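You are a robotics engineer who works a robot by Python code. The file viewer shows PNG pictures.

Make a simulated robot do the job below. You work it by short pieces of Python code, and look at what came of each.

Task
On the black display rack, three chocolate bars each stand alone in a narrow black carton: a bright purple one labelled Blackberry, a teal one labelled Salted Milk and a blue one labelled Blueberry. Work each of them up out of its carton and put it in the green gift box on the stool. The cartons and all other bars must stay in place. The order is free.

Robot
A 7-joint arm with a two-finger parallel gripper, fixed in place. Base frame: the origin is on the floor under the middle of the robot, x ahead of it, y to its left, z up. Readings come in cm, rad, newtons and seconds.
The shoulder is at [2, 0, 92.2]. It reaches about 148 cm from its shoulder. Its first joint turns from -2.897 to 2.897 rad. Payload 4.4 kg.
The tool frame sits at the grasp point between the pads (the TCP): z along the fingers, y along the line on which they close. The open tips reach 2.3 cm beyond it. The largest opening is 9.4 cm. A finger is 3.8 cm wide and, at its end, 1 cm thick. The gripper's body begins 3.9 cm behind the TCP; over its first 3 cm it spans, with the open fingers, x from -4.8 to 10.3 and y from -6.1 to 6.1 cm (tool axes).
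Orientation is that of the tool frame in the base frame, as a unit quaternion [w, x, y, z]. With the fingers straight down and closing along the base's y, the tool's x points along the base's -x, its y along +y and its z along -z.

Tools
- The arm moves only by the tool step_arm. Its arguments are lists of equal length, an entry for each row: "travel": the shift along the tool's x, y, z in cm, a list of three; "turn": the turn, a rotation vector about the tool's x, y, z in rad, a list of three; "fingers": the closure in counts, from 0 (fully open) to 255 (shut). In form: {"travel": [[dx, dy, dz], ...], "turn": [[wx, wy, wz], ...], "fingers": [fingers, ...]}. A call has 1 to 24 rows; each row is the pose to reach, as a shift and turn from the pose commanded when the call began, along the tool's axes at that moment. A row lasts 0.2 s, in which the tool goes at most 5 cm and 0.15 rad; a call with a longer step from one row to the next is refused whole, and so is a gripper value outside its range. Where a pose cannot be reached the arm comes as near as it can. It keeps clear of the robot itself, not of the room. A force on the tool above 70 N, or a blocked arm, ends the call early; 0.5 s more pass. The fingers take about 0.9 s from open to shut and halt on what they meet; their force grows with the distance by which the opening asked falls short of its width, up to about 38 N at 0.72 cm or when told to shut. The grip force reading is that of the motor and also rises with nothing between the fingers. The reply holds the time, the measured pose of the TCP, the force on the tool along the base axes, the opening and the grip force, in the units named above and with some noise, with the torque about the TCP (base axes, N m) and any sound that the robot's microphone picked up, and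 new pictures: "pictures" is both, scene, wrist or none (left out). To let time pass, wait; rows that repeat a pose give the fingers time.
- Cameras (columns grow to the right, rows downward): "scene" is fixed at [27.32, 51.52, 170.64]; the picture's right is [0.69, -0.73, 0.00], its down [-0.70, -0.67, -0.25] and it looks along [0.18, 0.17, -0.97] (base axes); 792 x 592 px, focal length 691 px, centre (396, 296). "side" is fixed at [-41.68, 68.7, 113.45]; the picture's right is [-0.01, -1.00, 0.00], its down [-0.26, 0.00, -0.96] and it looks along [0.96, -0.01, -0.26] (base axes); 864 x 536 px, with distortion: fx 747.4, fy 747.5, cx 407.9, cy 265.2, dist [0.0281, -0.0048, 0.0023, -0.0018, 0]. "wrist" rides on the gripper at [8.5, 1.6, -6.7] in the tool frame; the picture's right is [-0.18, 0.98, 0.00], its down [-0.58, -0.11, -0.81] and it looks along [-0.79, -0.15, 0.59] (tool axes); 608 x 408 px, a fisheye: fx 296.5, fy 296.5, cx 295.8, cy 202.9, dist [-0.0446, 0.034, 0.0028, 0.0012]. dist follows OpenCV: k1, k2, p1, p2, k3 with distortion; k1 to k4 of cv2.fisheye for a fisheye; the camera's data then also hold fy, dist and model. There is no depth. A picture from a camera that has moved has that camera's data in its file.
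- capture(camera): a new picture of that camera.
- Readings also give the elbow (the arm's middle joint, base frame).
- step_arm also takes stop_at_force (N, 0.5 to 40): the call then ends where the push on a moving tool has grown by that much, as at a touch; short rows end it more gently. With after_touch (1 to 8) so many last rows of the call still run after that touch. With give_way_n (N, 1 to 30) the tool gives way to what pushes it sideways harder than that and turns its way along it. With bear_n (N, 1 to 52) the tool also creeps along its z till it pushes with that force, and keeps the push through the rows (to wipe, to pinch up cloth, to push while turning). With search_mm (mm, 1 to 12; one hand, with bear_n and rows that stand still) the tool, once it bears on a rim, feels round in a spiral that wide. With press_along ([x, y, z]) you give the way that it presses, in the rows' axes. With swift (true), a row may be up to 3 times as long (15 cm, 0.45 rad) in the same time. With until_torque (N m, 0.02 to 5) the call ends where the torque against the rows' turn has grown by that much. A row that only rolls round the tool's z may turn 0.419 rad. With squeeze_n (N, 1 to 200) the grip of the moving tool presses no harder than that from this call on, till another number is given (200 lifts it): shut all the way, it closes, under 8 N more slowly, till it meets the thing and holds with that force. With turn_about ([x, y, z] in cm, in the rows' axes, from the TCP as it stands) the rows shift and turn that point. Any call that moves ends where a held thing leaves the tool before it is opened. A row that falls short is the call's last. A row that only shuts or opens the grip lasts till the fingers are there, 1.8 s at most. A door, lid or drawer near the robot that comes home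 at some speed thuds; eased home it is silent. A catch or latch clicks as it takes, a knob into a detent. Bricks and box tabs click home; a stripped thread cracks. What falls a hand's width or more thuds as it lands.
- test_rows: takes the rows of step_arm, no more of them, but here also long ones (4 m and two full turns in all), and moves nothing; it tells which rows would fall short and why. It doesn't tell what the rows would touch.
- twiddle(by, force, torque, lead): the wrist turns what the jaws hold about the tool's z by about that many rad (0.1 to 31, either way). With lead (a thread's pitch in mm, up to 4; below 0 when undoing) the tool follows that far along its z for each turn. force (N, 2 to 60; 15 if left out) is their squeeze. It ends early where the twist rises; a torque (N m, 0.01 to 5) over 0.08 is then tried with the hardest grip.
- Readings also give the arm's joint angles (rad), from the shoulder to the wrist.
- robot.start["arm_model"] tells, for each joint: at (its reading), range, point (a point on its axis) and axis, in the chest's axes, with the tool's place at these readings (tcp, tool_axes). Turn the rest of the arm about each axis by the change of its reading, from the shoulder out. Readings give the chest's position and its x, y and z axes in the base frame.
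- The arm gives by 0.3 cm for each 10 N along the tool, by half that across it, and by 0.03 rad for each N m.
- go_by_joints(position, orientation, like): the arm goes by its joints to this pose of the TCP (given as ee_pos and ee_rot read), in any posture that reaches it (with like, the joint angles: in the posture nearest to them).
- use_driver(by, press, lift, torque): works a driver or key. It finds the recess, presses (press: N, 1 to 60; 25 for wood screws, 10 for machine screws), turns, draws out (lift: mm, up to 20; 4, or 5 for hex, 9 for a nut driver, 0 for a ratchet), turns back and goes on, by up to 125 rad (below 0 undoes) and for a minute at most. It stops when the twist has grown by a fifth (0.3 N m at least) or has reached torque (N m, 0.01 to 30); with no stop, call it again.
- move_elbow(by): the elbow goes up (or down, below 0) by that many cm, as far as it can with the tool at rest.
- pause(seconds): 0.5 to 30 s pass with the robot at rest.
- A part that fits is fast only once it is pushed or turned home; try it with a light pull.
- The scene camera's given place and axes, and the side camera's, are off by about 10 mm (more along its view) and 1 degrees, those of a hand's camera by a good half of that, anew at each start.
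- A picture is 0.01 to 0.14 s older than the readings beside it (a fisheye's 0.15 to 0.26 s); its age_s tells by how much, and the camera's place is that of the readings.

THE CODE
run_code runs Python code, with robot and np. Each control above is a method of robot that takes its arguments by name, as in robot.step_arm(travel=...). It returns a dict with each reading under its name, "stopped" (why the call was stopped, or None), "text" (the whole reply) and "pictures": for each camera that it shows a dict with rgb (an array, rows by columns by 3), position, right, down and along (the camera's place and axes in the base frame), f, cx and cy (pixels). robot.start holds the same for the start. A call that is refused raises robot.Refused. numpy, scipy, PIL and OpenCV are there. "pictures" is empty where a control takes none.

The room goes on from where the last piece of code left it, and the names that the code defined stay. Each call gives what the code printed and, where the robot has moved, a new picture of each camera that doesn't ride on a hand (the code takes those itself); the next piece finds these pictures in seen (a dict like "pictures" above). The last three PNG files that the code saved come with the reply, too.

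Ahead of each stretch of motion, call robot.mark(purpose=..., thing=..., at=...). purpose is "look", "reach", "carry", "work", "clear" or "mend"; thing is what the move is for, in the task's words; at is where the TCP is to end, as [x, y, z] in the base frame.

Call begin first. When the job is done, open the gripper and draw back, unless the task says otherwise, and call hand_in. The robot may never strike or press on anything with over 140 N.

Request:
begin()

```text
The code runs in /workdir/runs/start0.
time_s: 0.0
ee_pos: [23.1, 85.73, 102.59]
ee_rot: [-0.001, 0.0, 1.0, 0.0]
force: [0.6, 0.2, -0.1]
wrist_torque: [0.03, -0.03, -0.01]
grip_width: 9.39
finger_force: 0.0
joint angles: [-1.328, 0.332, 0.234, 1.581, 0.0, 0.995, 1.328]
elbow: [10.15, 32.45, 150.14]
chest position: [-0.0, 0.05, 92.29]
chest axes: [[1.0, 0.0, 0.0], [0.0, 1.0, 0.0], [0.0, 0.0, 1.0]]
at 0 s; pictures: scene, side
```

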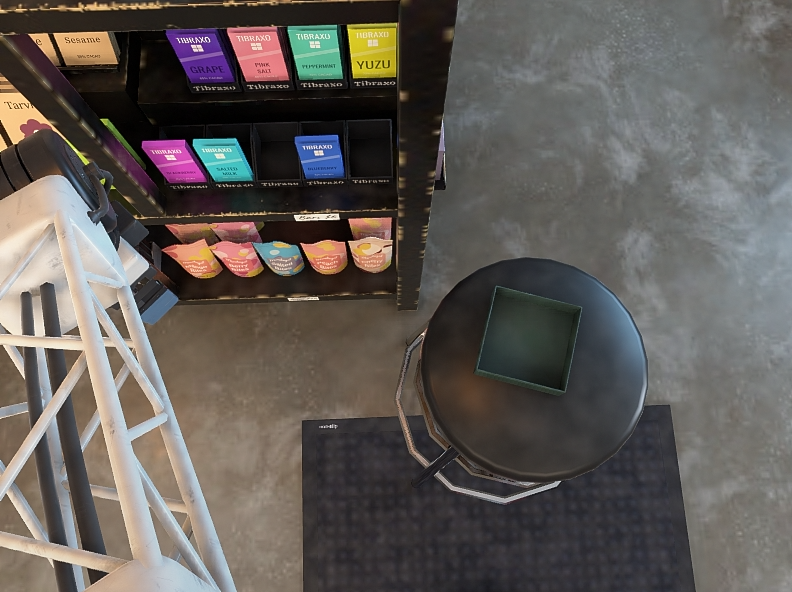

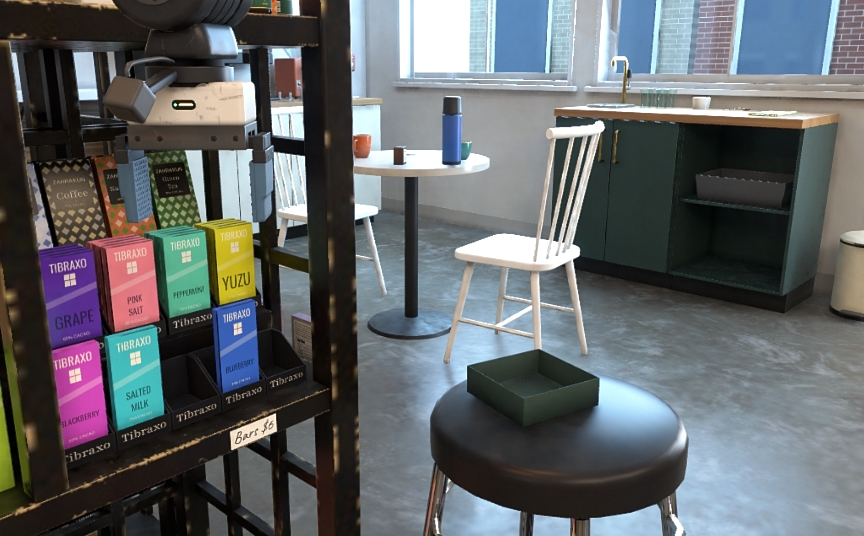

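```python
import json, cv2
from PIL import Image
S=robot.start
print({k:(v if k not in('pictures','text') else None) for k,v in S.items()})
P={}
for c in ['scene','side','wrist']:
    r=robot.capture(camera=c)
    P[c]=r['pictures'][c]
    print(c,{k:v for k,v in P[c].items() if k!='rgb'},P[c]['rgb'].shape)
def sv(p,name,box=None,s=1):
    im=Image.fromarray(p['rgb'] if isinstance(p,dict) else p)
    if box: im=im.crop(box)
    im=im.resize((int(im.width*s),int(im.height*s)),Image.BICUBIC)
    im.save(name)
sv(P['wrist'],'w.png',s=2)
sv(P['scene'],'sc.png',(110,90,430,250),4)
sv(P['side'],'sd.png',(20,270,340,510),4)
```

```text
{'stopped': None, 'text': None, 'time_s': 0.0, 'ee_pos': [23.1, 85.73, 102.59], 'ee_rot': [-0.001, 0.0, 1.0, 0.0], 'force': [0.6, 0.2, -0.1], 'wrist_torque': [0.03, -0.03, -0.01], 'grip_width': 9.39, 'finger_force': 0.0, 'joint angles': [-1.328, 0.332, 0.234, 1.581, 0.0, 0.995, 1.328], 'elbow': [10.15, 32.45, 150.14], 'chest position': [-0.0, 0.05, 92.29], 'chest axes': [[1.0, 0.0, 0.0], [0.0, 1.0, 0.0], [0.0, 0.0, 1.0]], 'pictures': None, 'arm_model': {'at': [-1.32907, 0.33109, 0.23387, 1.58109, 0.0, 0.99554, 1.32907], 'range': [[-2.86234, 2.86234], [-1.46608, 2.05949], [-0.45379, 1.65806], [0.03491, 2.56563], [-2.86234, 2.86234], [-2.00713, 2.00713], [-3.00197, 3.00197]], 'point': [[2.0, 0.0, -22.19], [2.0, 0.0, 0.0], [4.63, 10.67, 31.96], [9.95, 32.25, 57.89], [14.6, 51.1, 51.14], [23.12, 85.67, 28.06], [23.12, 85.67, 21.06]], 'axis': [[0.0, 0.0, -1.0], [-0.9709, 0.2394, 0.0], [-0.9709, 0.2394, 0.0], [-0.9709, 0.2394, 0.0], [0.2009, 0.8147, -0.544], [-0.9709, 0.2394, -0.0001], [0.0001, 0.0001, -1.0]], 'slides': [False, False, False, False, False, False, False], 'tcp': [23.13, 85.67, 10.36], 'tool_axes': [[-1.0, 0.0, -0.0001], [0.0, 1.0, 0.0001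], [0.0001, 0.0001, -1.0]]}}
scene {'position': array([ 27.32,  51.52, 170.64]), 'right': array([ 0.6871, -0.7265,  0.    ]), 'down': array([-0.7032, -0.6651, -0.2512]), 'along': array([ 0.1825,  0.1726, -0.9679]), 'f': 691.4, 'cx': 396.0, 'cy': 296.0, 'age_s': 0.033} (592, 792, 3)
side {'position': array([-41.68,  68.7 , 113.45]), 'right': array([-0.0124, -0.9999,  0.    ]), 'down': array([-0.2634,  0.0033, -0.9647]), 'along': array([ 0.9646, -0.0119, -0.2635]), 'f': 747.4, 'cx': 407.9, 'cy': 265.2, 'fy': 747.5, 'dist': array([ 0.0281, -0.0048,  0.0023, -0.0018,  0.    ]), 'model': 'radial', 'age_s': 0.032} (536, 864, 3)
wrist {'position': array([ 14.52,  87.28, 109.31]), 'right': array([ 0.1838,  0.983 , -0.0015]), 'down': array([ 0.5824, -0.1076,  0.8057]), 'along': array([ 0.7919, -0.1489, -0.5924]), 'f': 296.5, 'cx': 295.8, 'cy': 202.9, 'fy': 296.5, 'dist': array([-0.0446,  0.034 ,  0.0028,  0.0012]), 'model': 'fisheye', 'age_s': 0.224} (408, 608, 3)
at 0 s; pictures: w.png, sc.png, sd.png
```

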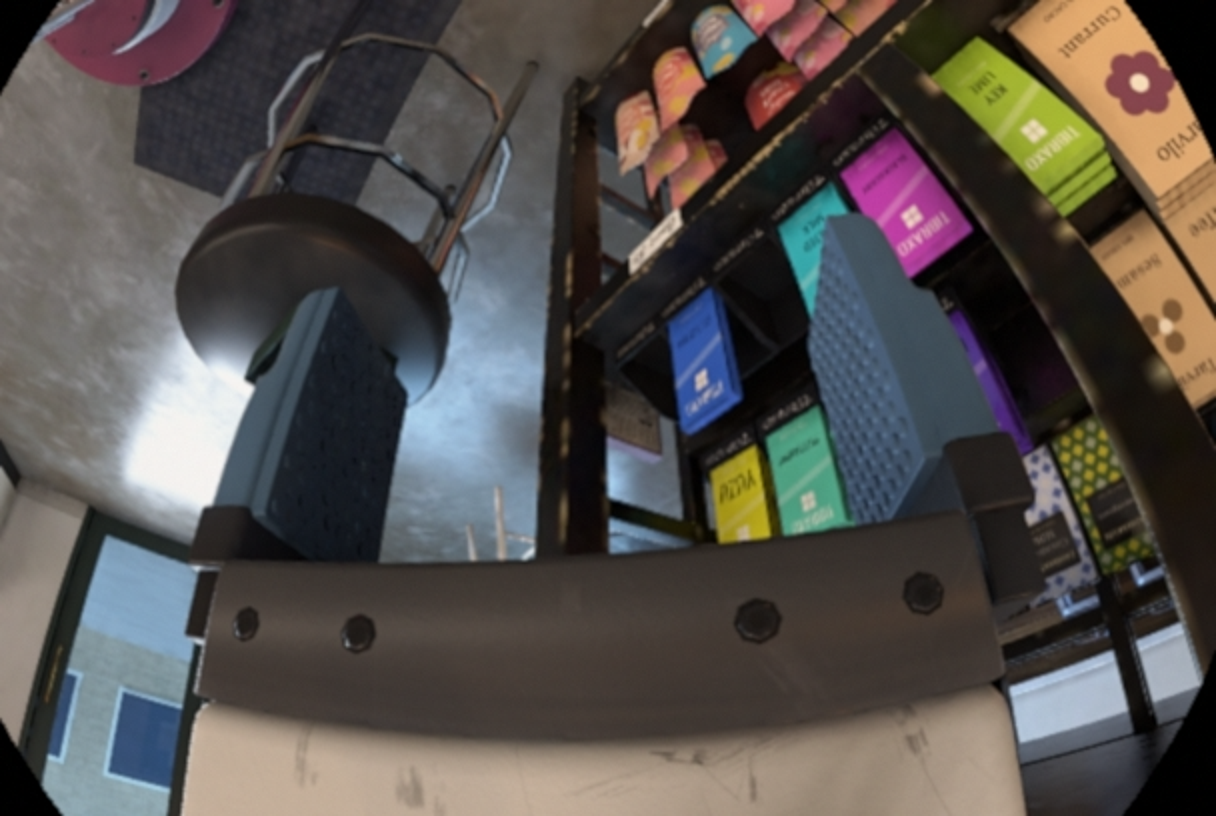

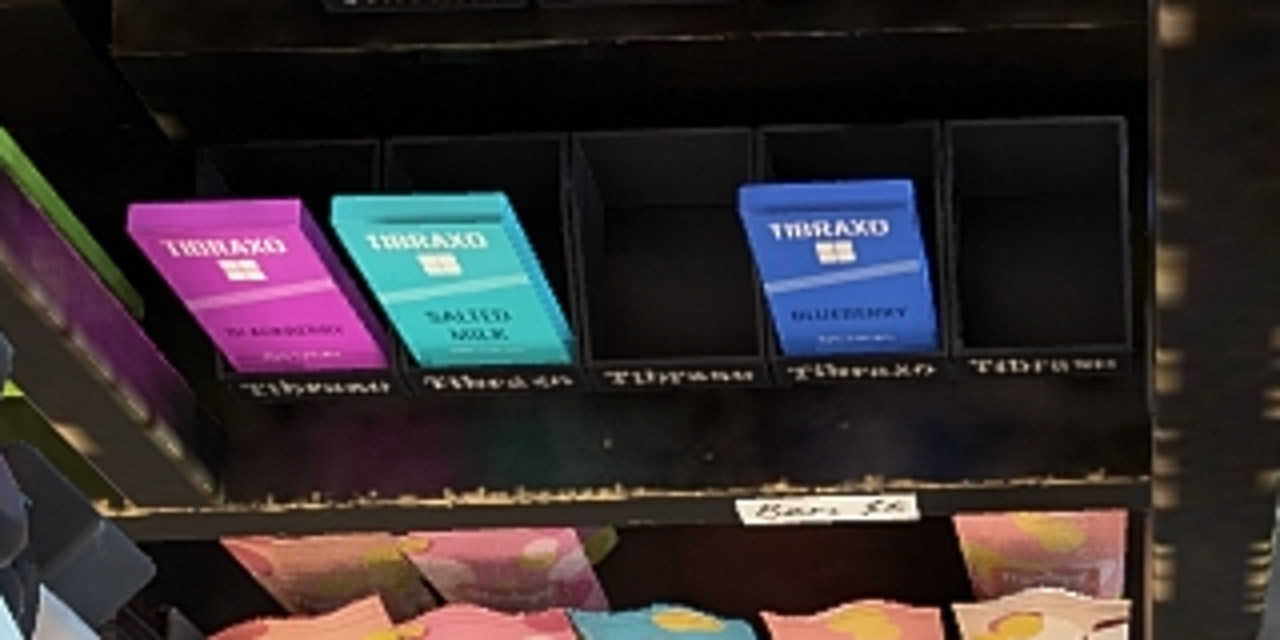

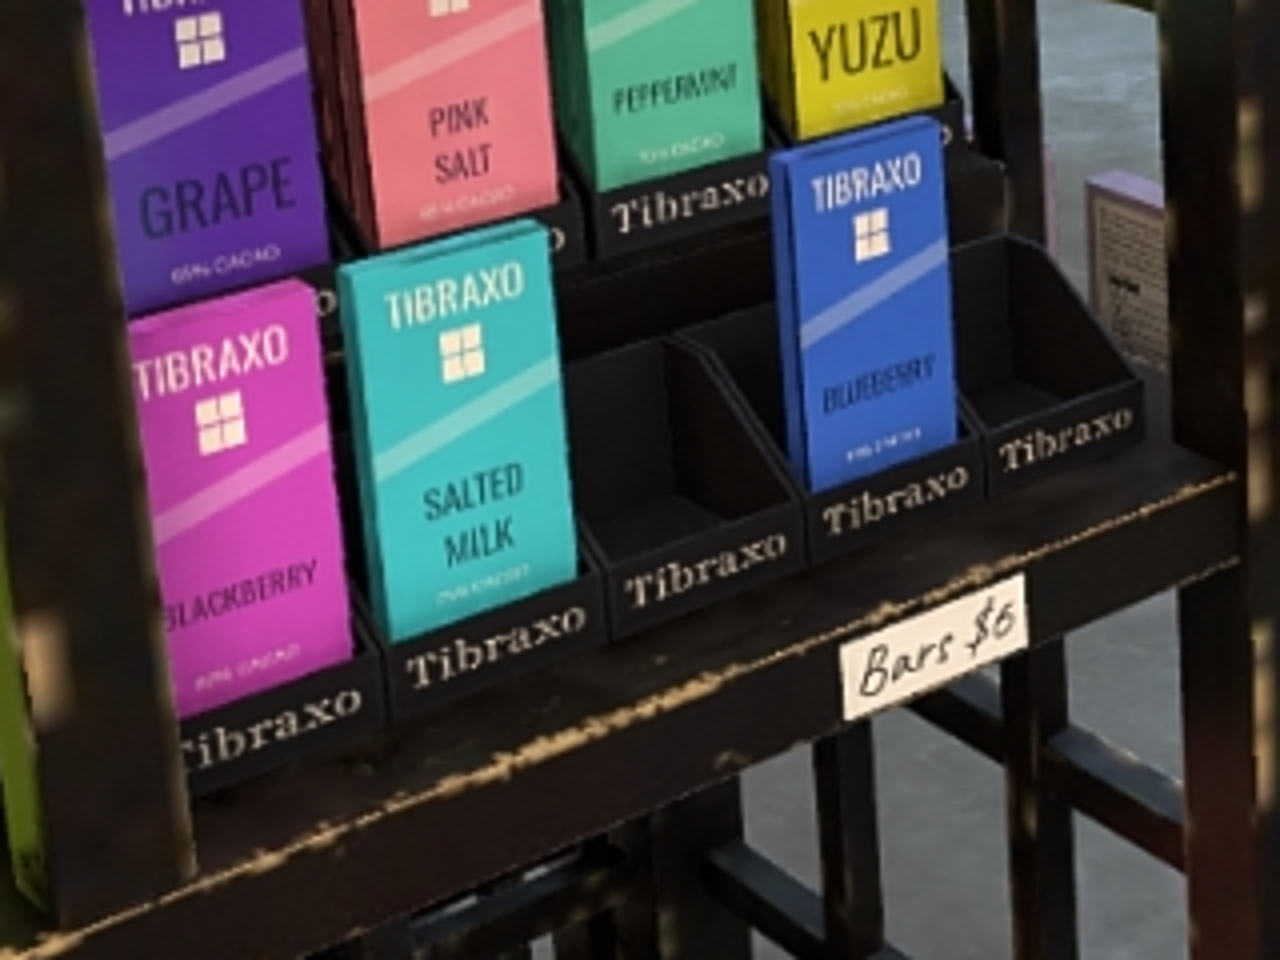

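```python
def avg(c,n=8):
    ps=[robot.capture(camera=c)['pictures'][c] for _ in range(n)]
    p=dict(ps[-1]); p['rgb']=np.mean([q['rgb'].astype(float) for q in ps],0).round().astype(np.uint8); return p
for c in ['scene','side','wrist']: P[c]=avg(c,6)
P0=dict(P)
from PIL import ImageDraw
def zoom(p,name,box,s,gamma=1.0,step=10,pts=None):
    a=(p['rgb']/255.)**gamma*255
    im=Image.fromarray(a.astype(np.uint8)).crop(box)
    im=im.resize((int(im.width*s),int(im.height*s)),Image.BICUBIC)
    d=ImageDraw.Draw(im)
    for x in range((box[0]//step+1)*step,box[2],step):
        X=(x-box[0]+.5)*s; d.line([(X,0),(X,7)],fill='yellow'); d.text((X-8,8),str(x),fill='yellow')
    for y in range((box[1]//step+1)*step,box[3],step):
        Y=(y-box[1]+.5)*s; d.line([(0,Y),(7,Y)],fill='yellow'); d.text((9,Y-5),str(y),fill='yellow')
    if pts is not None:
        for u,v in pts:
            X=(u-box[0]+.5)*s;Y=(v-box[1]+.5)*s; d.ellipse([X-3,Y-3,X+3,Y+3],outline='red')
    im.save(name)
zoom(P['scene'],'a.png',(130,110,270,200),10,0.7)
zoom(P['scene'],'b.png',(270,110,410,200),10,0.7)
zoom(P['side'],'c.png',(0,0,432,536),2.4,0.55,50)
```

```text
at 0 s; pictures: a.png, b.png, c.png
```

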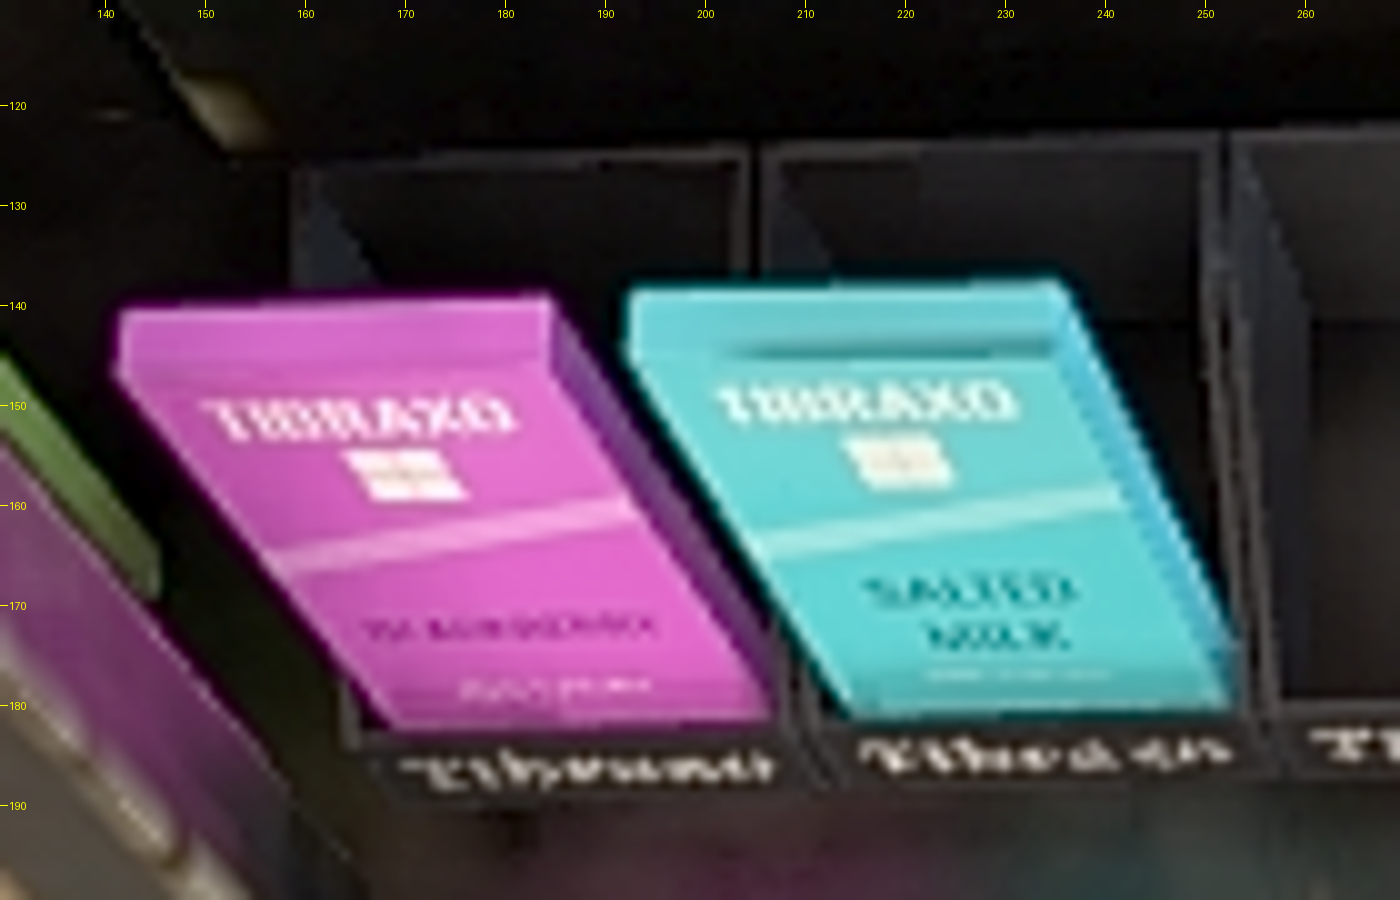

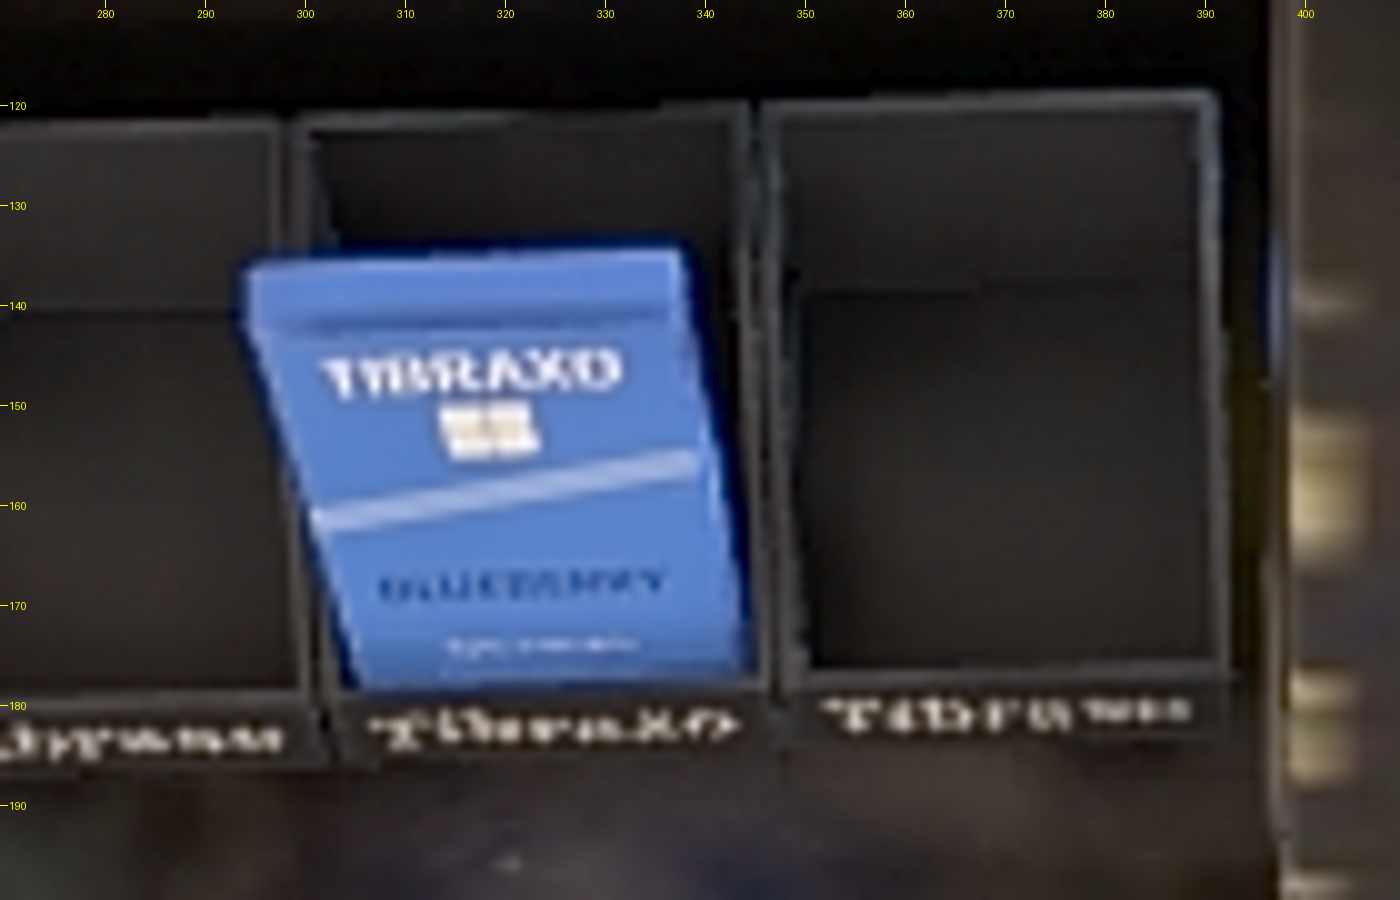

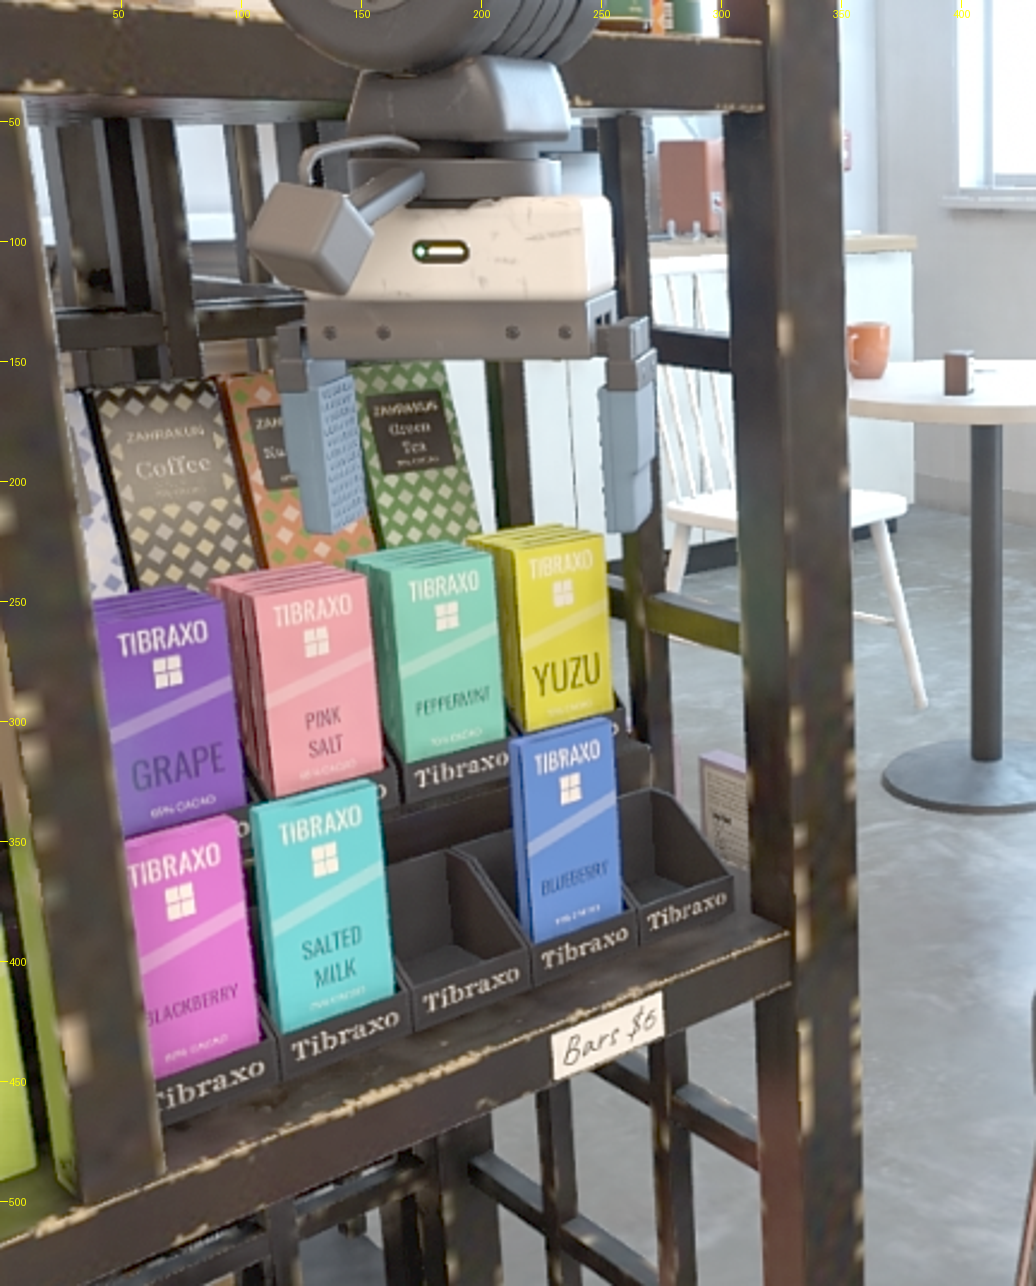

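```python
zoom(P['side'],'a.png',(40,310,180,470),8,0.7)
zoom(P['side'],'b.png',(190,285,330,455),8,0.7)
zoom(P['wrist'],'c.png',(290,20,520,240),6,0.7)
```

```text
at 0 s; pictures: a.png, b.png, c.png
```

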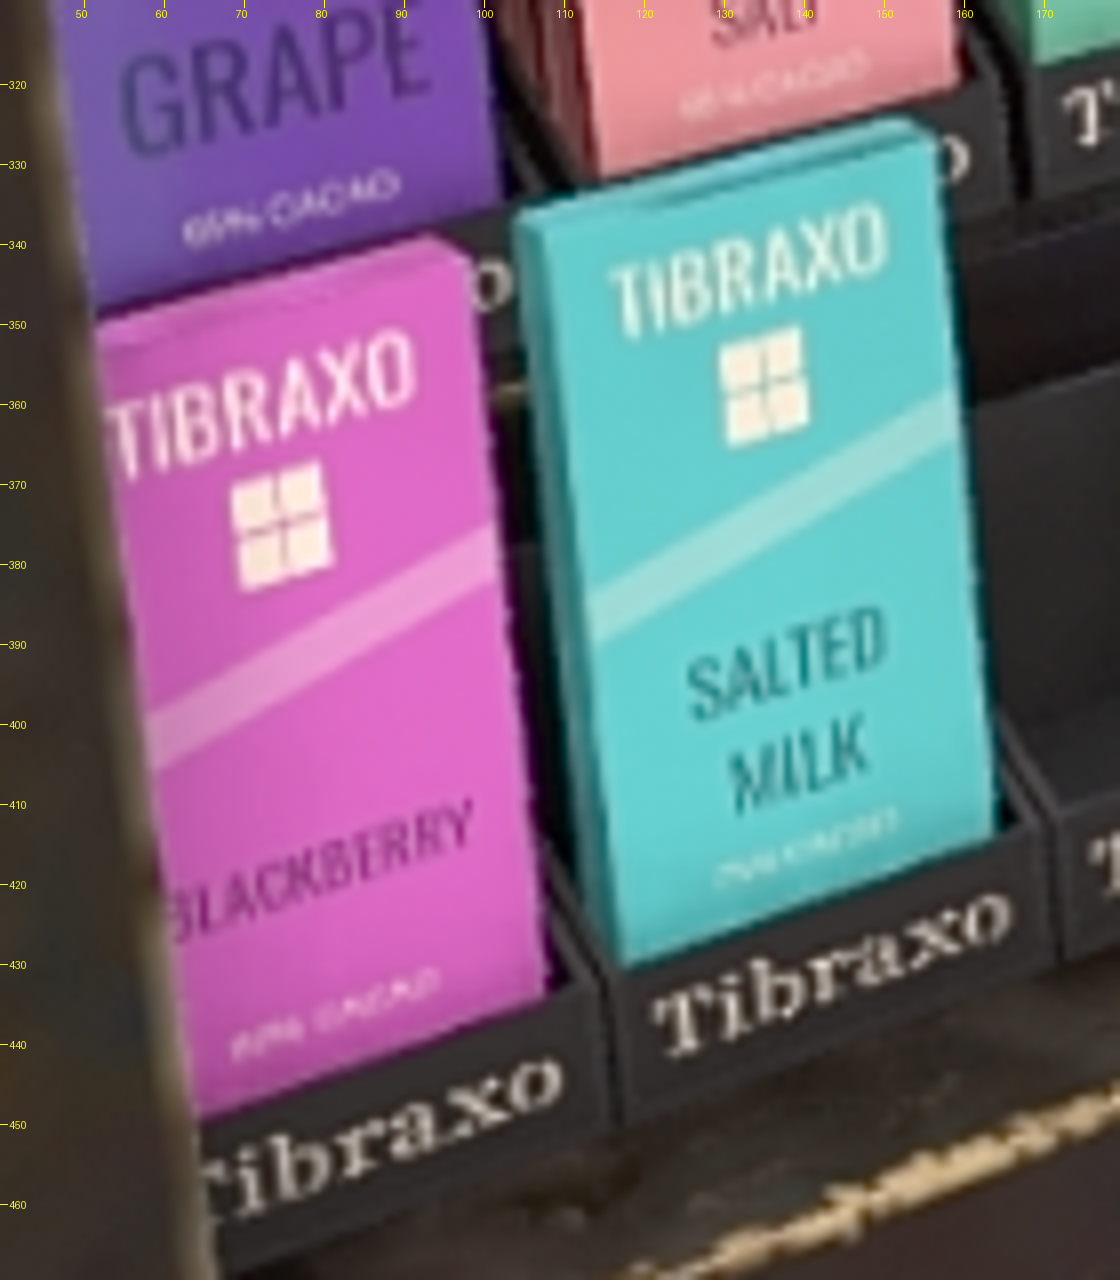

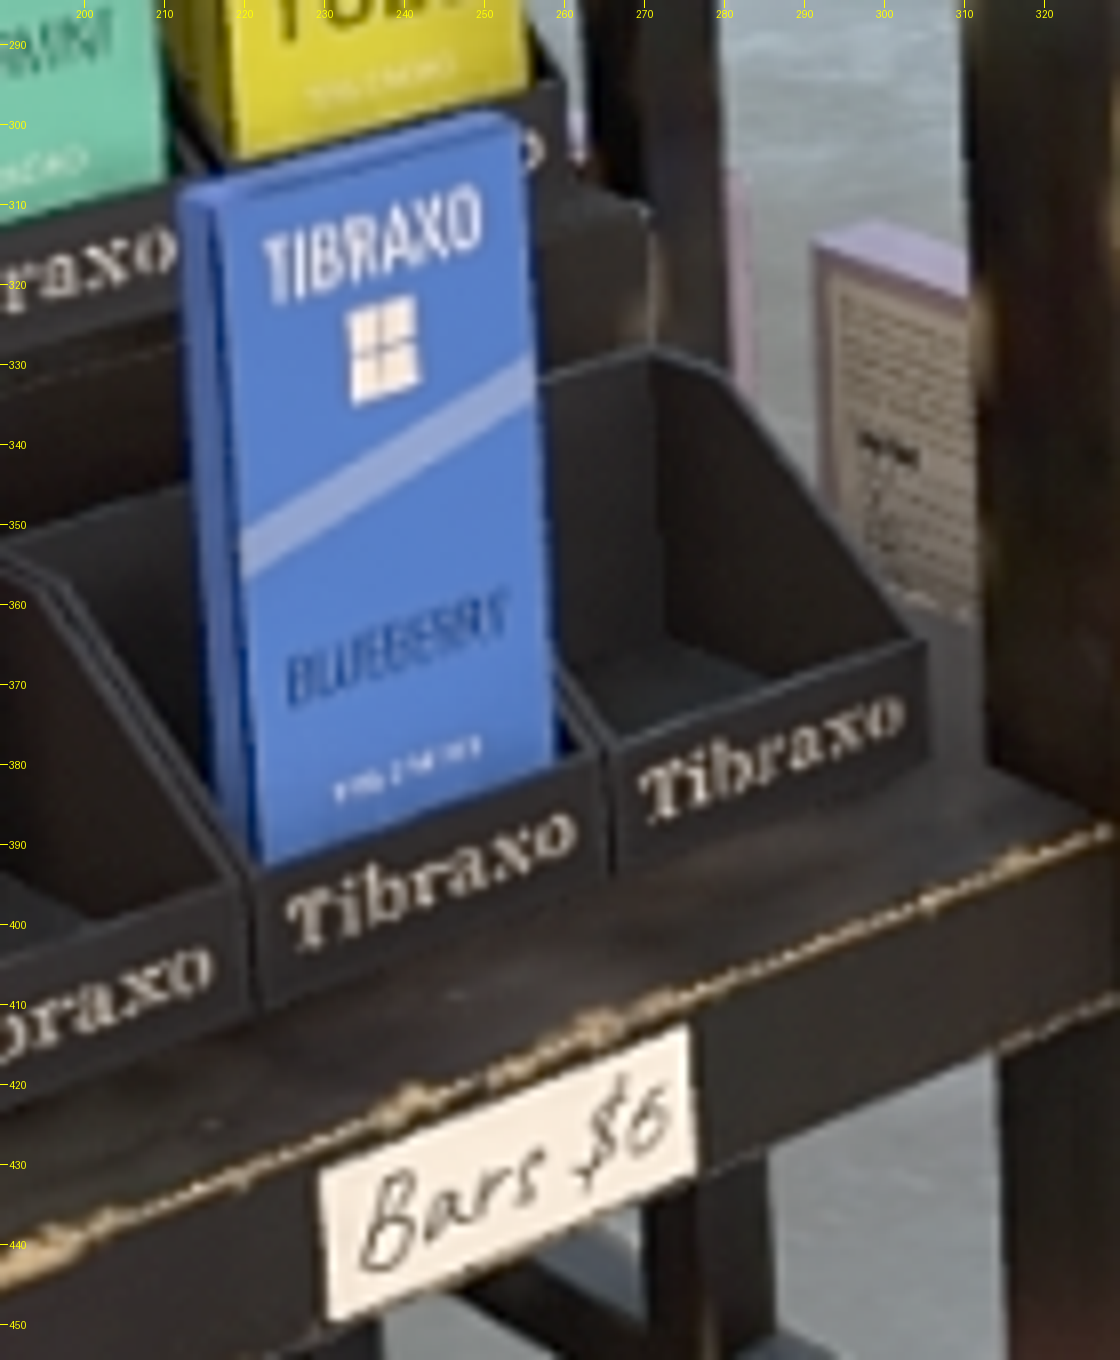

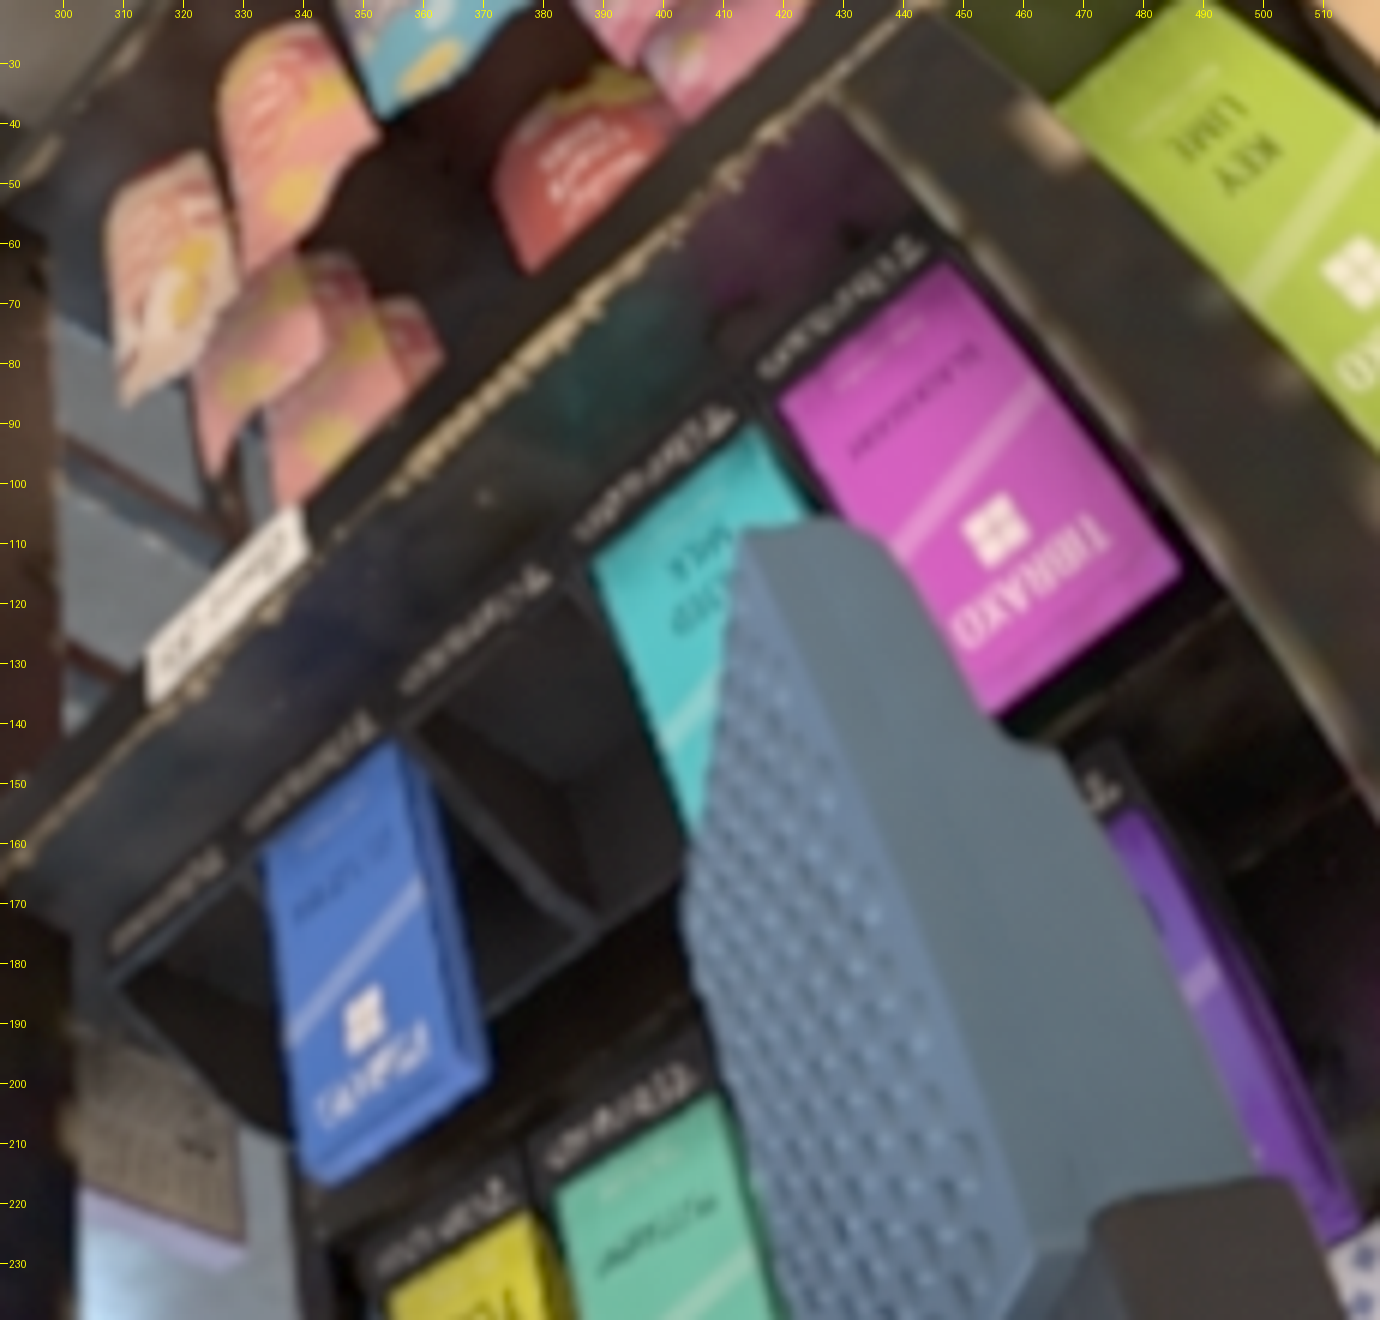

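```python
from scipy.spatial.transform import Rotation as Rot
from scipy.optimize import least_squares
np.set_printoptions(precision=2,suppress=True,linewidth=150)
def camR(p): return np.array([p['right'],p['down'],p['along']]).T
def Kof(p): return np.array([[p['f'],0,p['cx']],[0,p.get('fy',p['f']),p['cy']],[0,0,1.]])
def proj(p,X):
    X=np.atleast_2d(np.array(X,float)); Y=(X-p['position'])@camR(p)
    m=p.get('model')
    if m=='fisheye':
        r=np.hypot(Y[:,0],Y[:,1]); th=np.arctan2(r,Y[:,2]); k=p['dist']
        td=th*(1+k[0]*th**2+k[1]*th**4+k[2]*th**6+k[3]*th**8)
        return np.c_[p['cx']+p['f']*td*Y[:,0]/r,p['cy']+p['fy']*td*Y[:,1]/r]
    d=np.array(p.get('dist',np.zeros(5)),float)
    return cv2.projectPoints(Y,np.zeros(3),np.zeros(3),Kof(p),d)[0][:,0]
def ray(p,uv):
    uv=np.array(uv,float).reshape(1,1,2)
    if p.get('model')=='fisheye': n=cv2.fisheye.undistortPoints(uv,Kof(p),np.array(p['dist'],float))[0,0]
    else: n=cv2.undistortPoints(uv,Kof(p),np.array(p.get('dist',np.zeros(5)),float))[0,0]
    d=camR(p)@np.r_[n,1]; return d/np.linalg.norm(d)
def tri(obs):
    A=np.zeros((3,3));b=np.zeros(3)
    for p,uv in obs:
        d=ray(p,uv);M=np.eye(3)-np.outer(d,d);A+=M;b+=M@p['position']
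    X=np.linalg.solve(A,b)
    return X,np.array([np.linalg.norm(np.cross(X-p['position'],ray(p,uv))) for p,uv in obs])
def onz(p,uv,z):
    d=ray(p,uv);return p['position']+d*(z-p['position'][2])/d[2]
O={
'p_logo':dict(scene=(170,157),side=(74.7,375.2),wrist=(455.4,107.8)),
't_logo':dict(scene=(219.3,155.6),side=(135,357.9)),
'b_logo':dict(scene=(318.3,152.5),side=(237.3,328.2),wrist=(350.2,189.4)),
'p_FR':dict(scene=(184.4,146),side=(98.2,342)),
'p_BR':dict(scene=(184.7,139),side=(93.3,338.7),wrist=(454.5,139)),
'p_BL':dict(scene=(141.5,140.5),wrist=(486.5,114.5)),
't_FL':dict(scene=(192,145.3),side=(107.5,338.3)),
't_FR':dict(scene=(235.3,144.7),side=(156.3,326.7)),
't_BL':dict(scene=(192.5,138.5),side=(104,335.8)),
't_BR':dict(scene=(235.5,137.4),side=(152.3,324)),
'b_FL':dict(scene=(294.2,142.8),side=(216.5,310),wrist=(367.5,196)),
'b_FR':dict(scene=(337.7,141.3),side=(254.3,300),wrist=(340,214)),
'b_BL':dict(scene=(294.3,135.8),side=(212,307.8),wrist=(371.3,199.7)),
'b_BR':dict(scene=(337.5,134.3),side=(250.3,298.2),wrist=(344,217.5)),
'b_lipL':dict(scene=(305.3,178.5),side=(222.3,393),wrist=(354.5,143)),
'b_lipR':dict(scene=(344.5,177),side=(258.8,380.3),wrist=(333,161)),
't_lipL':dict(scene=(214.3,181.2),side=(117.3,430.6),wrist=(414.3,90.7)),
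't_lipR':dict(scene=(252.8,180.2),side=(163.6,414),wrist=(388,113.3)),
'p_lipR':dict(scene=(206.8,181.3),side=(107.5,433.8),wrist=(419,86.5)),
'p_lipL':dict(scene=(168.3,182.5),wrist=(447,63)),
'c5_FR':dict(scene=(392.3,176.5),side=(305,364.5),wrist=(307,183)),
'c5_BR':dict(scene=(391,118.7),side=(271,328)),
}
for k,o in O.items():
    X,e=tri([(P[c],uv) for c,uv in o.items()]);print(k,X,e)
zoom(P['scene'],'a.png',(460,270,600,410),8,0.6)
zoom(P['side'],'b.png',(455,335,615,440),8,0.6)
zoom(P['scene'],'c.png',(0,0,460,340),3,0.55,20)
```

```text
p_logo [ 37.32 105.02  79.39] [0.53 0.21 0.63]
t_logo [ 42.25 100.39  79.31] [0.24 0.24]
b_logo [52.13 89.87 79.6 ] [0.6  0.39 0.76]
p_FR [ 39.39 103.29  82.47] [0.25 0.25]
p_BR [ 40.15 103.85  82.59] [0.37 0.1  0.37]
p_BL [ 35.76 107.42  83.37] [0.47 0.47]
t_FL [ 40.17 102.52  82.61] [0.25 0.25]
t_FR [44.4  98.29 82.45] [0.24 0.24]
t_BL [ 40.92 103.2   82.65] [0.26 0.26]
t_BR [45.17 99.02 82.53] [0.26 0.26]
b_FL [50.07 92.04 82.81] [0.53 0.29 0.58]
b_FR [54.27 87.81 82.77] [0.57 0.39 0.77]
b_BL [50.81 92.7  82.94] [0.56 0.38 0.68]
b_BR [54.99 88.46 82.91] [0.61 0.49 0.84]
b_lipL [49.89 91.79 71.31] [0.6  0.38 0.8 ]
b_lipR [54.18 87.68 71.11] [0.59 0.43 0.86]
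t_lipL [ 40.06 101.95  71.01] [0.49 0.29 0.72]
t_lipR [44.2  97.69 71.08] [0.5  0.37 0.78]
p_lipR [ 39.26 102.75  71.03] [0.51 0.33 0.78]
p_lipL [ 34.87 106.43  71.94] [0.52 0.52]
c5_FR [59.17 82.06 71.43] [0.77 0.41 0.91]
c5_BR [65.37 88.32 74.52] [0.25 0.25]
at 0 s; pictures: a.png, b.png, c.png
```

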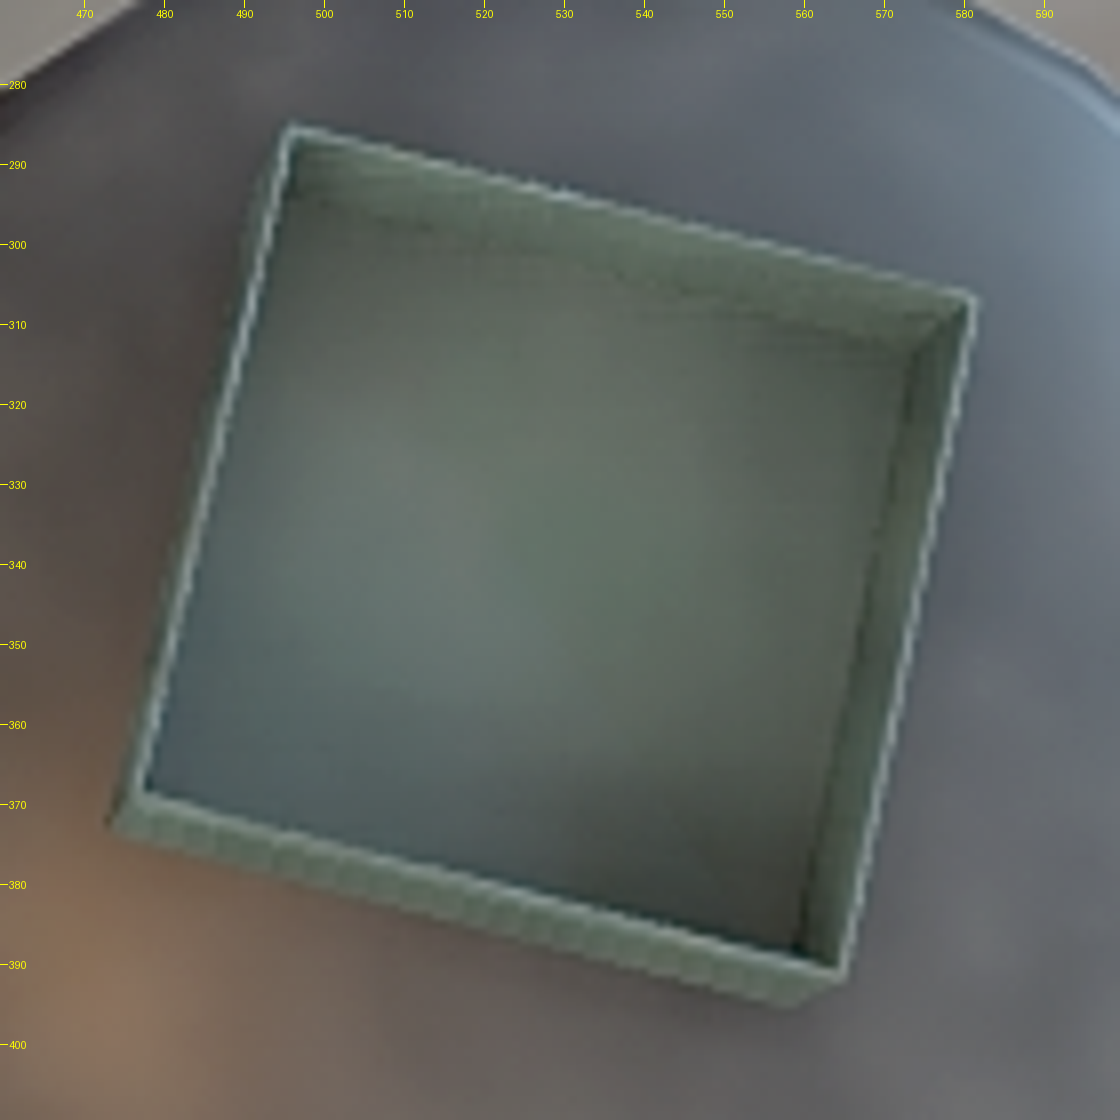

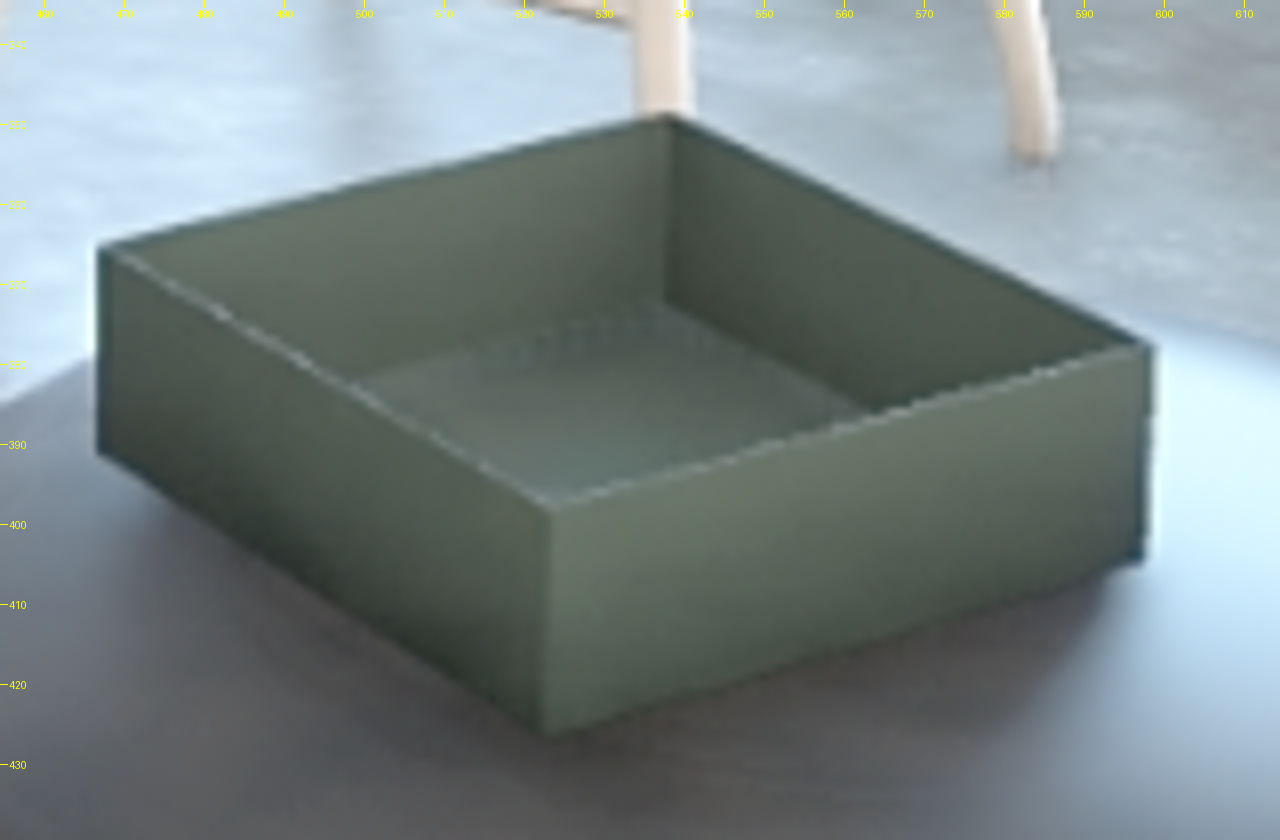

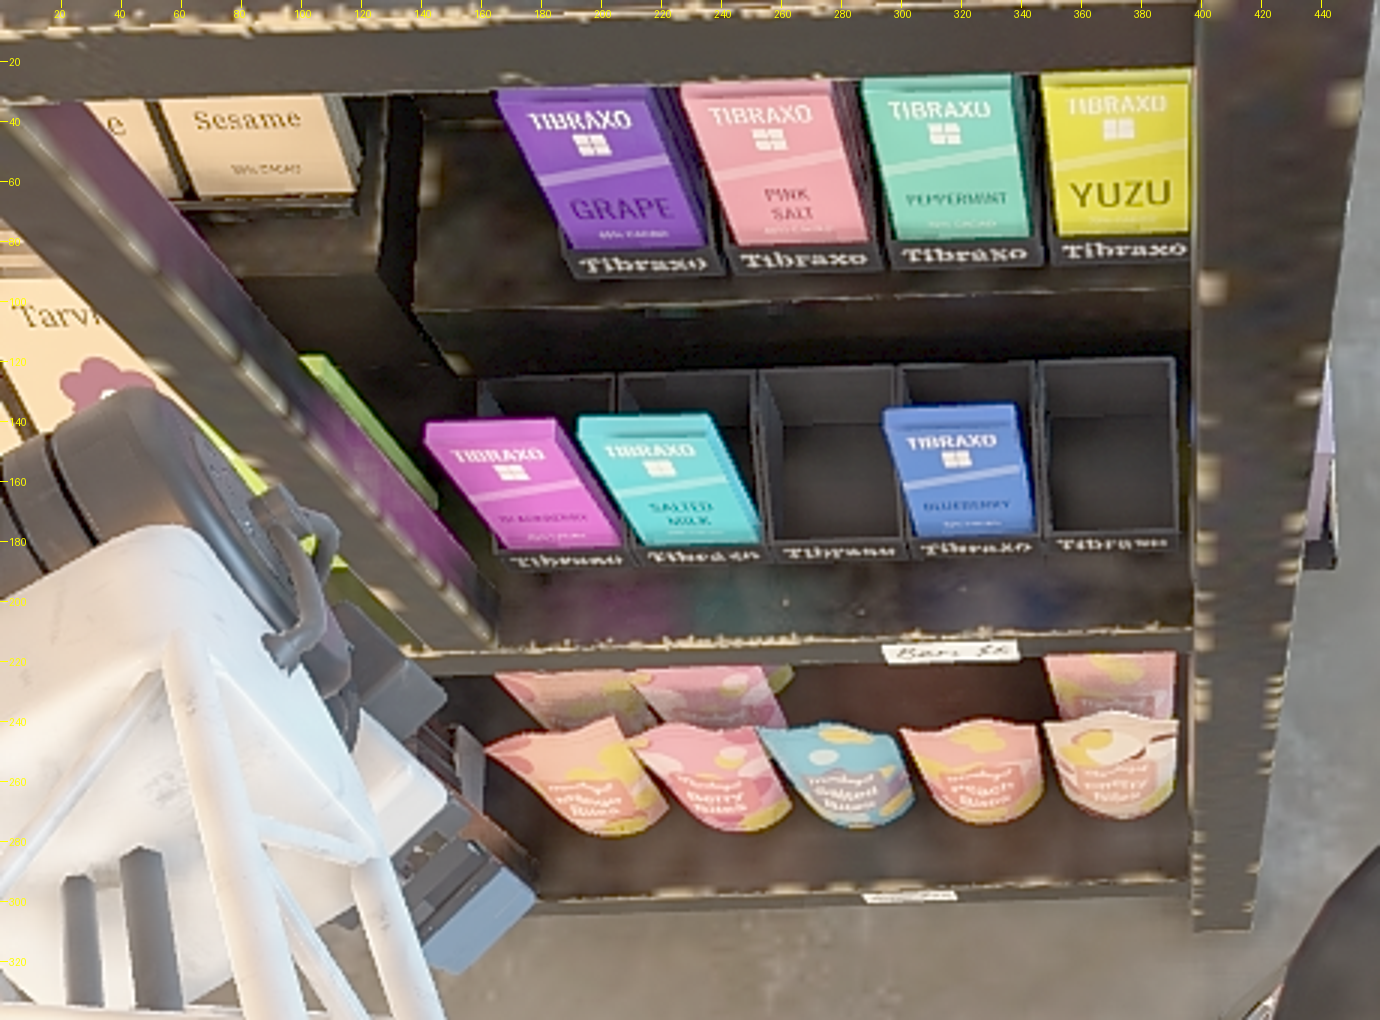

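```python
O.update({
'bx_A':dict(scene=(495.5,285),side=(538.3,348.3)),
'bx_B':dict(scene=(581.7,306.5),side=(598.8,377.3)),
'bx_C':dict(scene=(565.2,391.8),side=(523.5,398)),
'bx_D':dict(scene=(476.2,369.5),side=(466.7,365)),
'bx_Cb':dict(scene=(558.7,395.5),side=(523,426.7)),
'bx_Db':dict(scene=(473,373.3),side=(466.7,390.7)),
'g_logo':dict(scene=(196.8,47.6),side=(69.5,279)),
'k_logo':dict(scene=(256.3,45.6),side=(131.3,266.5)),
'm_logo':dict(scene=(314.3,44),side=(185.6,256),wrist=(404.5,250)),
'y_logo':dict(scene=(372.3,42.5),side=(234.4,246.3)),
'lab_TL':dict(scene=(293.3,214.3),side=(229.3,430.8),wrist=(341,111.3)),
'lab_TR':dict(scene=(338.3,213.3),side=(275.5,412.3),wrist=(314.3,137)),
'lab_BL':dict(scene=(295.5,220.7),side=(230.7,449.7),wrist=(338.7,103.3)),
'lab_BR':dict(scene=(339.5,219.5),side=(276.5,431),wrist=(313.5,128.5)),
})
X={}
for k,o in O.items():
    if 'scene' in o and 'side' in o:
        X[k],e=tri([(P[c],o[c]) for c in ('scene','side')]);print(k,X[k],e)
def toolR(q): return Rot.from_quat([q[1],q[2],q[3],q[0]]).as_matrix()
R0=toolR(S['ee_rot']);p0=np.array(S['ee_pos'])
tp=np.array([[x,y,z] for x in(-1.9,1.9) for y in(-5.7,-4.7,4.7,5.7) for z in (2.3,-3.9)])
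W=p0+tp@R0.T
zoom(P['side'],'a.png',(90,0,300,240),5,0.7,pts=proj(P['side'],W))
zoom(P['scene'],'b.png',(80,200,220,350),8,0.7,pts=proj(P['scene'],W))
zoom(P['wrist'],'c.png',(0,0,608,408),2.3,0.7,20,pts=proj(P['wrist'],W))
```

```text
p_logo [ 37.23 105.37  79.34] [0.23 0.23]
t_logo [ 42.25 100.39  79.31] [0.24 0.24]
b_logo [52.38 90.4  79.26] [0.24 0.24]
p_FR [ 39.39 103.29  82.47] [0.25 0.25]
p_BR [ 40.12 104.06  82.57] [0.19 0.19]
t_FL [ 40.17 102.52  82.61] [0.25 0.25]
t_FR [44.4  98.29 82.45] [0.24 0.24]
t_BL [ 40.92 103.2   82.65] [0.26 0.26]
t_BR [45.17 99.02 82.53] [0.26 0.26]
b_FL [50.21 92.45 82.57] [0.27 0.27]
b_FR [54.58 88.35 82.44] [0.18 0.18]
b_BL [50.96 93.19 82.62] [0.26 0.26]
b_BR [55.32 89.06 82.48] [0.22 0.22]
b_lipL [50.14 92.34 70.98] [0.2 0.2]
b_lipR [54.58 88.26 70.75] [0.11 0.11]
t_lipL [ 40.11 102.41  70.89] [0.14 0.14]
t_lipR [44.35 98.22 70.87] [0.11 0.11]
p_lipR [ 39.3  103.24  70.92] [0.13 0.13]
c5_FR [59.68 82.66 70.95] [0.28 0.28]
c5_BR [65.37 88.32 74.52] [0.25 0.25]
bx_A [54.43 54.47 76.53] [4.88 4.88]
bx_B [63.25 43.46 68.13] [4.89 4.89]
bx_C [53.9  46.43 68.05] [4.9 4.9]
bx_D [45.52 56.7  76.32] [3.53 3.53]
bx_Cb [53.89 46.34 63.63] [4.89 4.89]
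bx_Db [45.46 56.68 72.84] [3.48 3.48]
g_logo [ 49.97 110.44  86.92] [0.25 0.25]
k_logo [ 55.81 104.75  86.9 ] [0.24 0.24]
m_logo [61.5  99.13 86.85] [0.25 0.25]
y_logo [67.18 93.47 86.84] [0.26 0.26]
lab_TL [45.2  90.54 68.06] [0.22 0.22]
lab_TR [50.19 85.49 68.09] [0.22 0.22]
lab_BL [45.12 90.5  65.44] [0.22 0.22]
lab_BR [50.17 85.49 65.36] [0.24 0.24]
at 0 s; pictures: a.png, b.png, c.png
```

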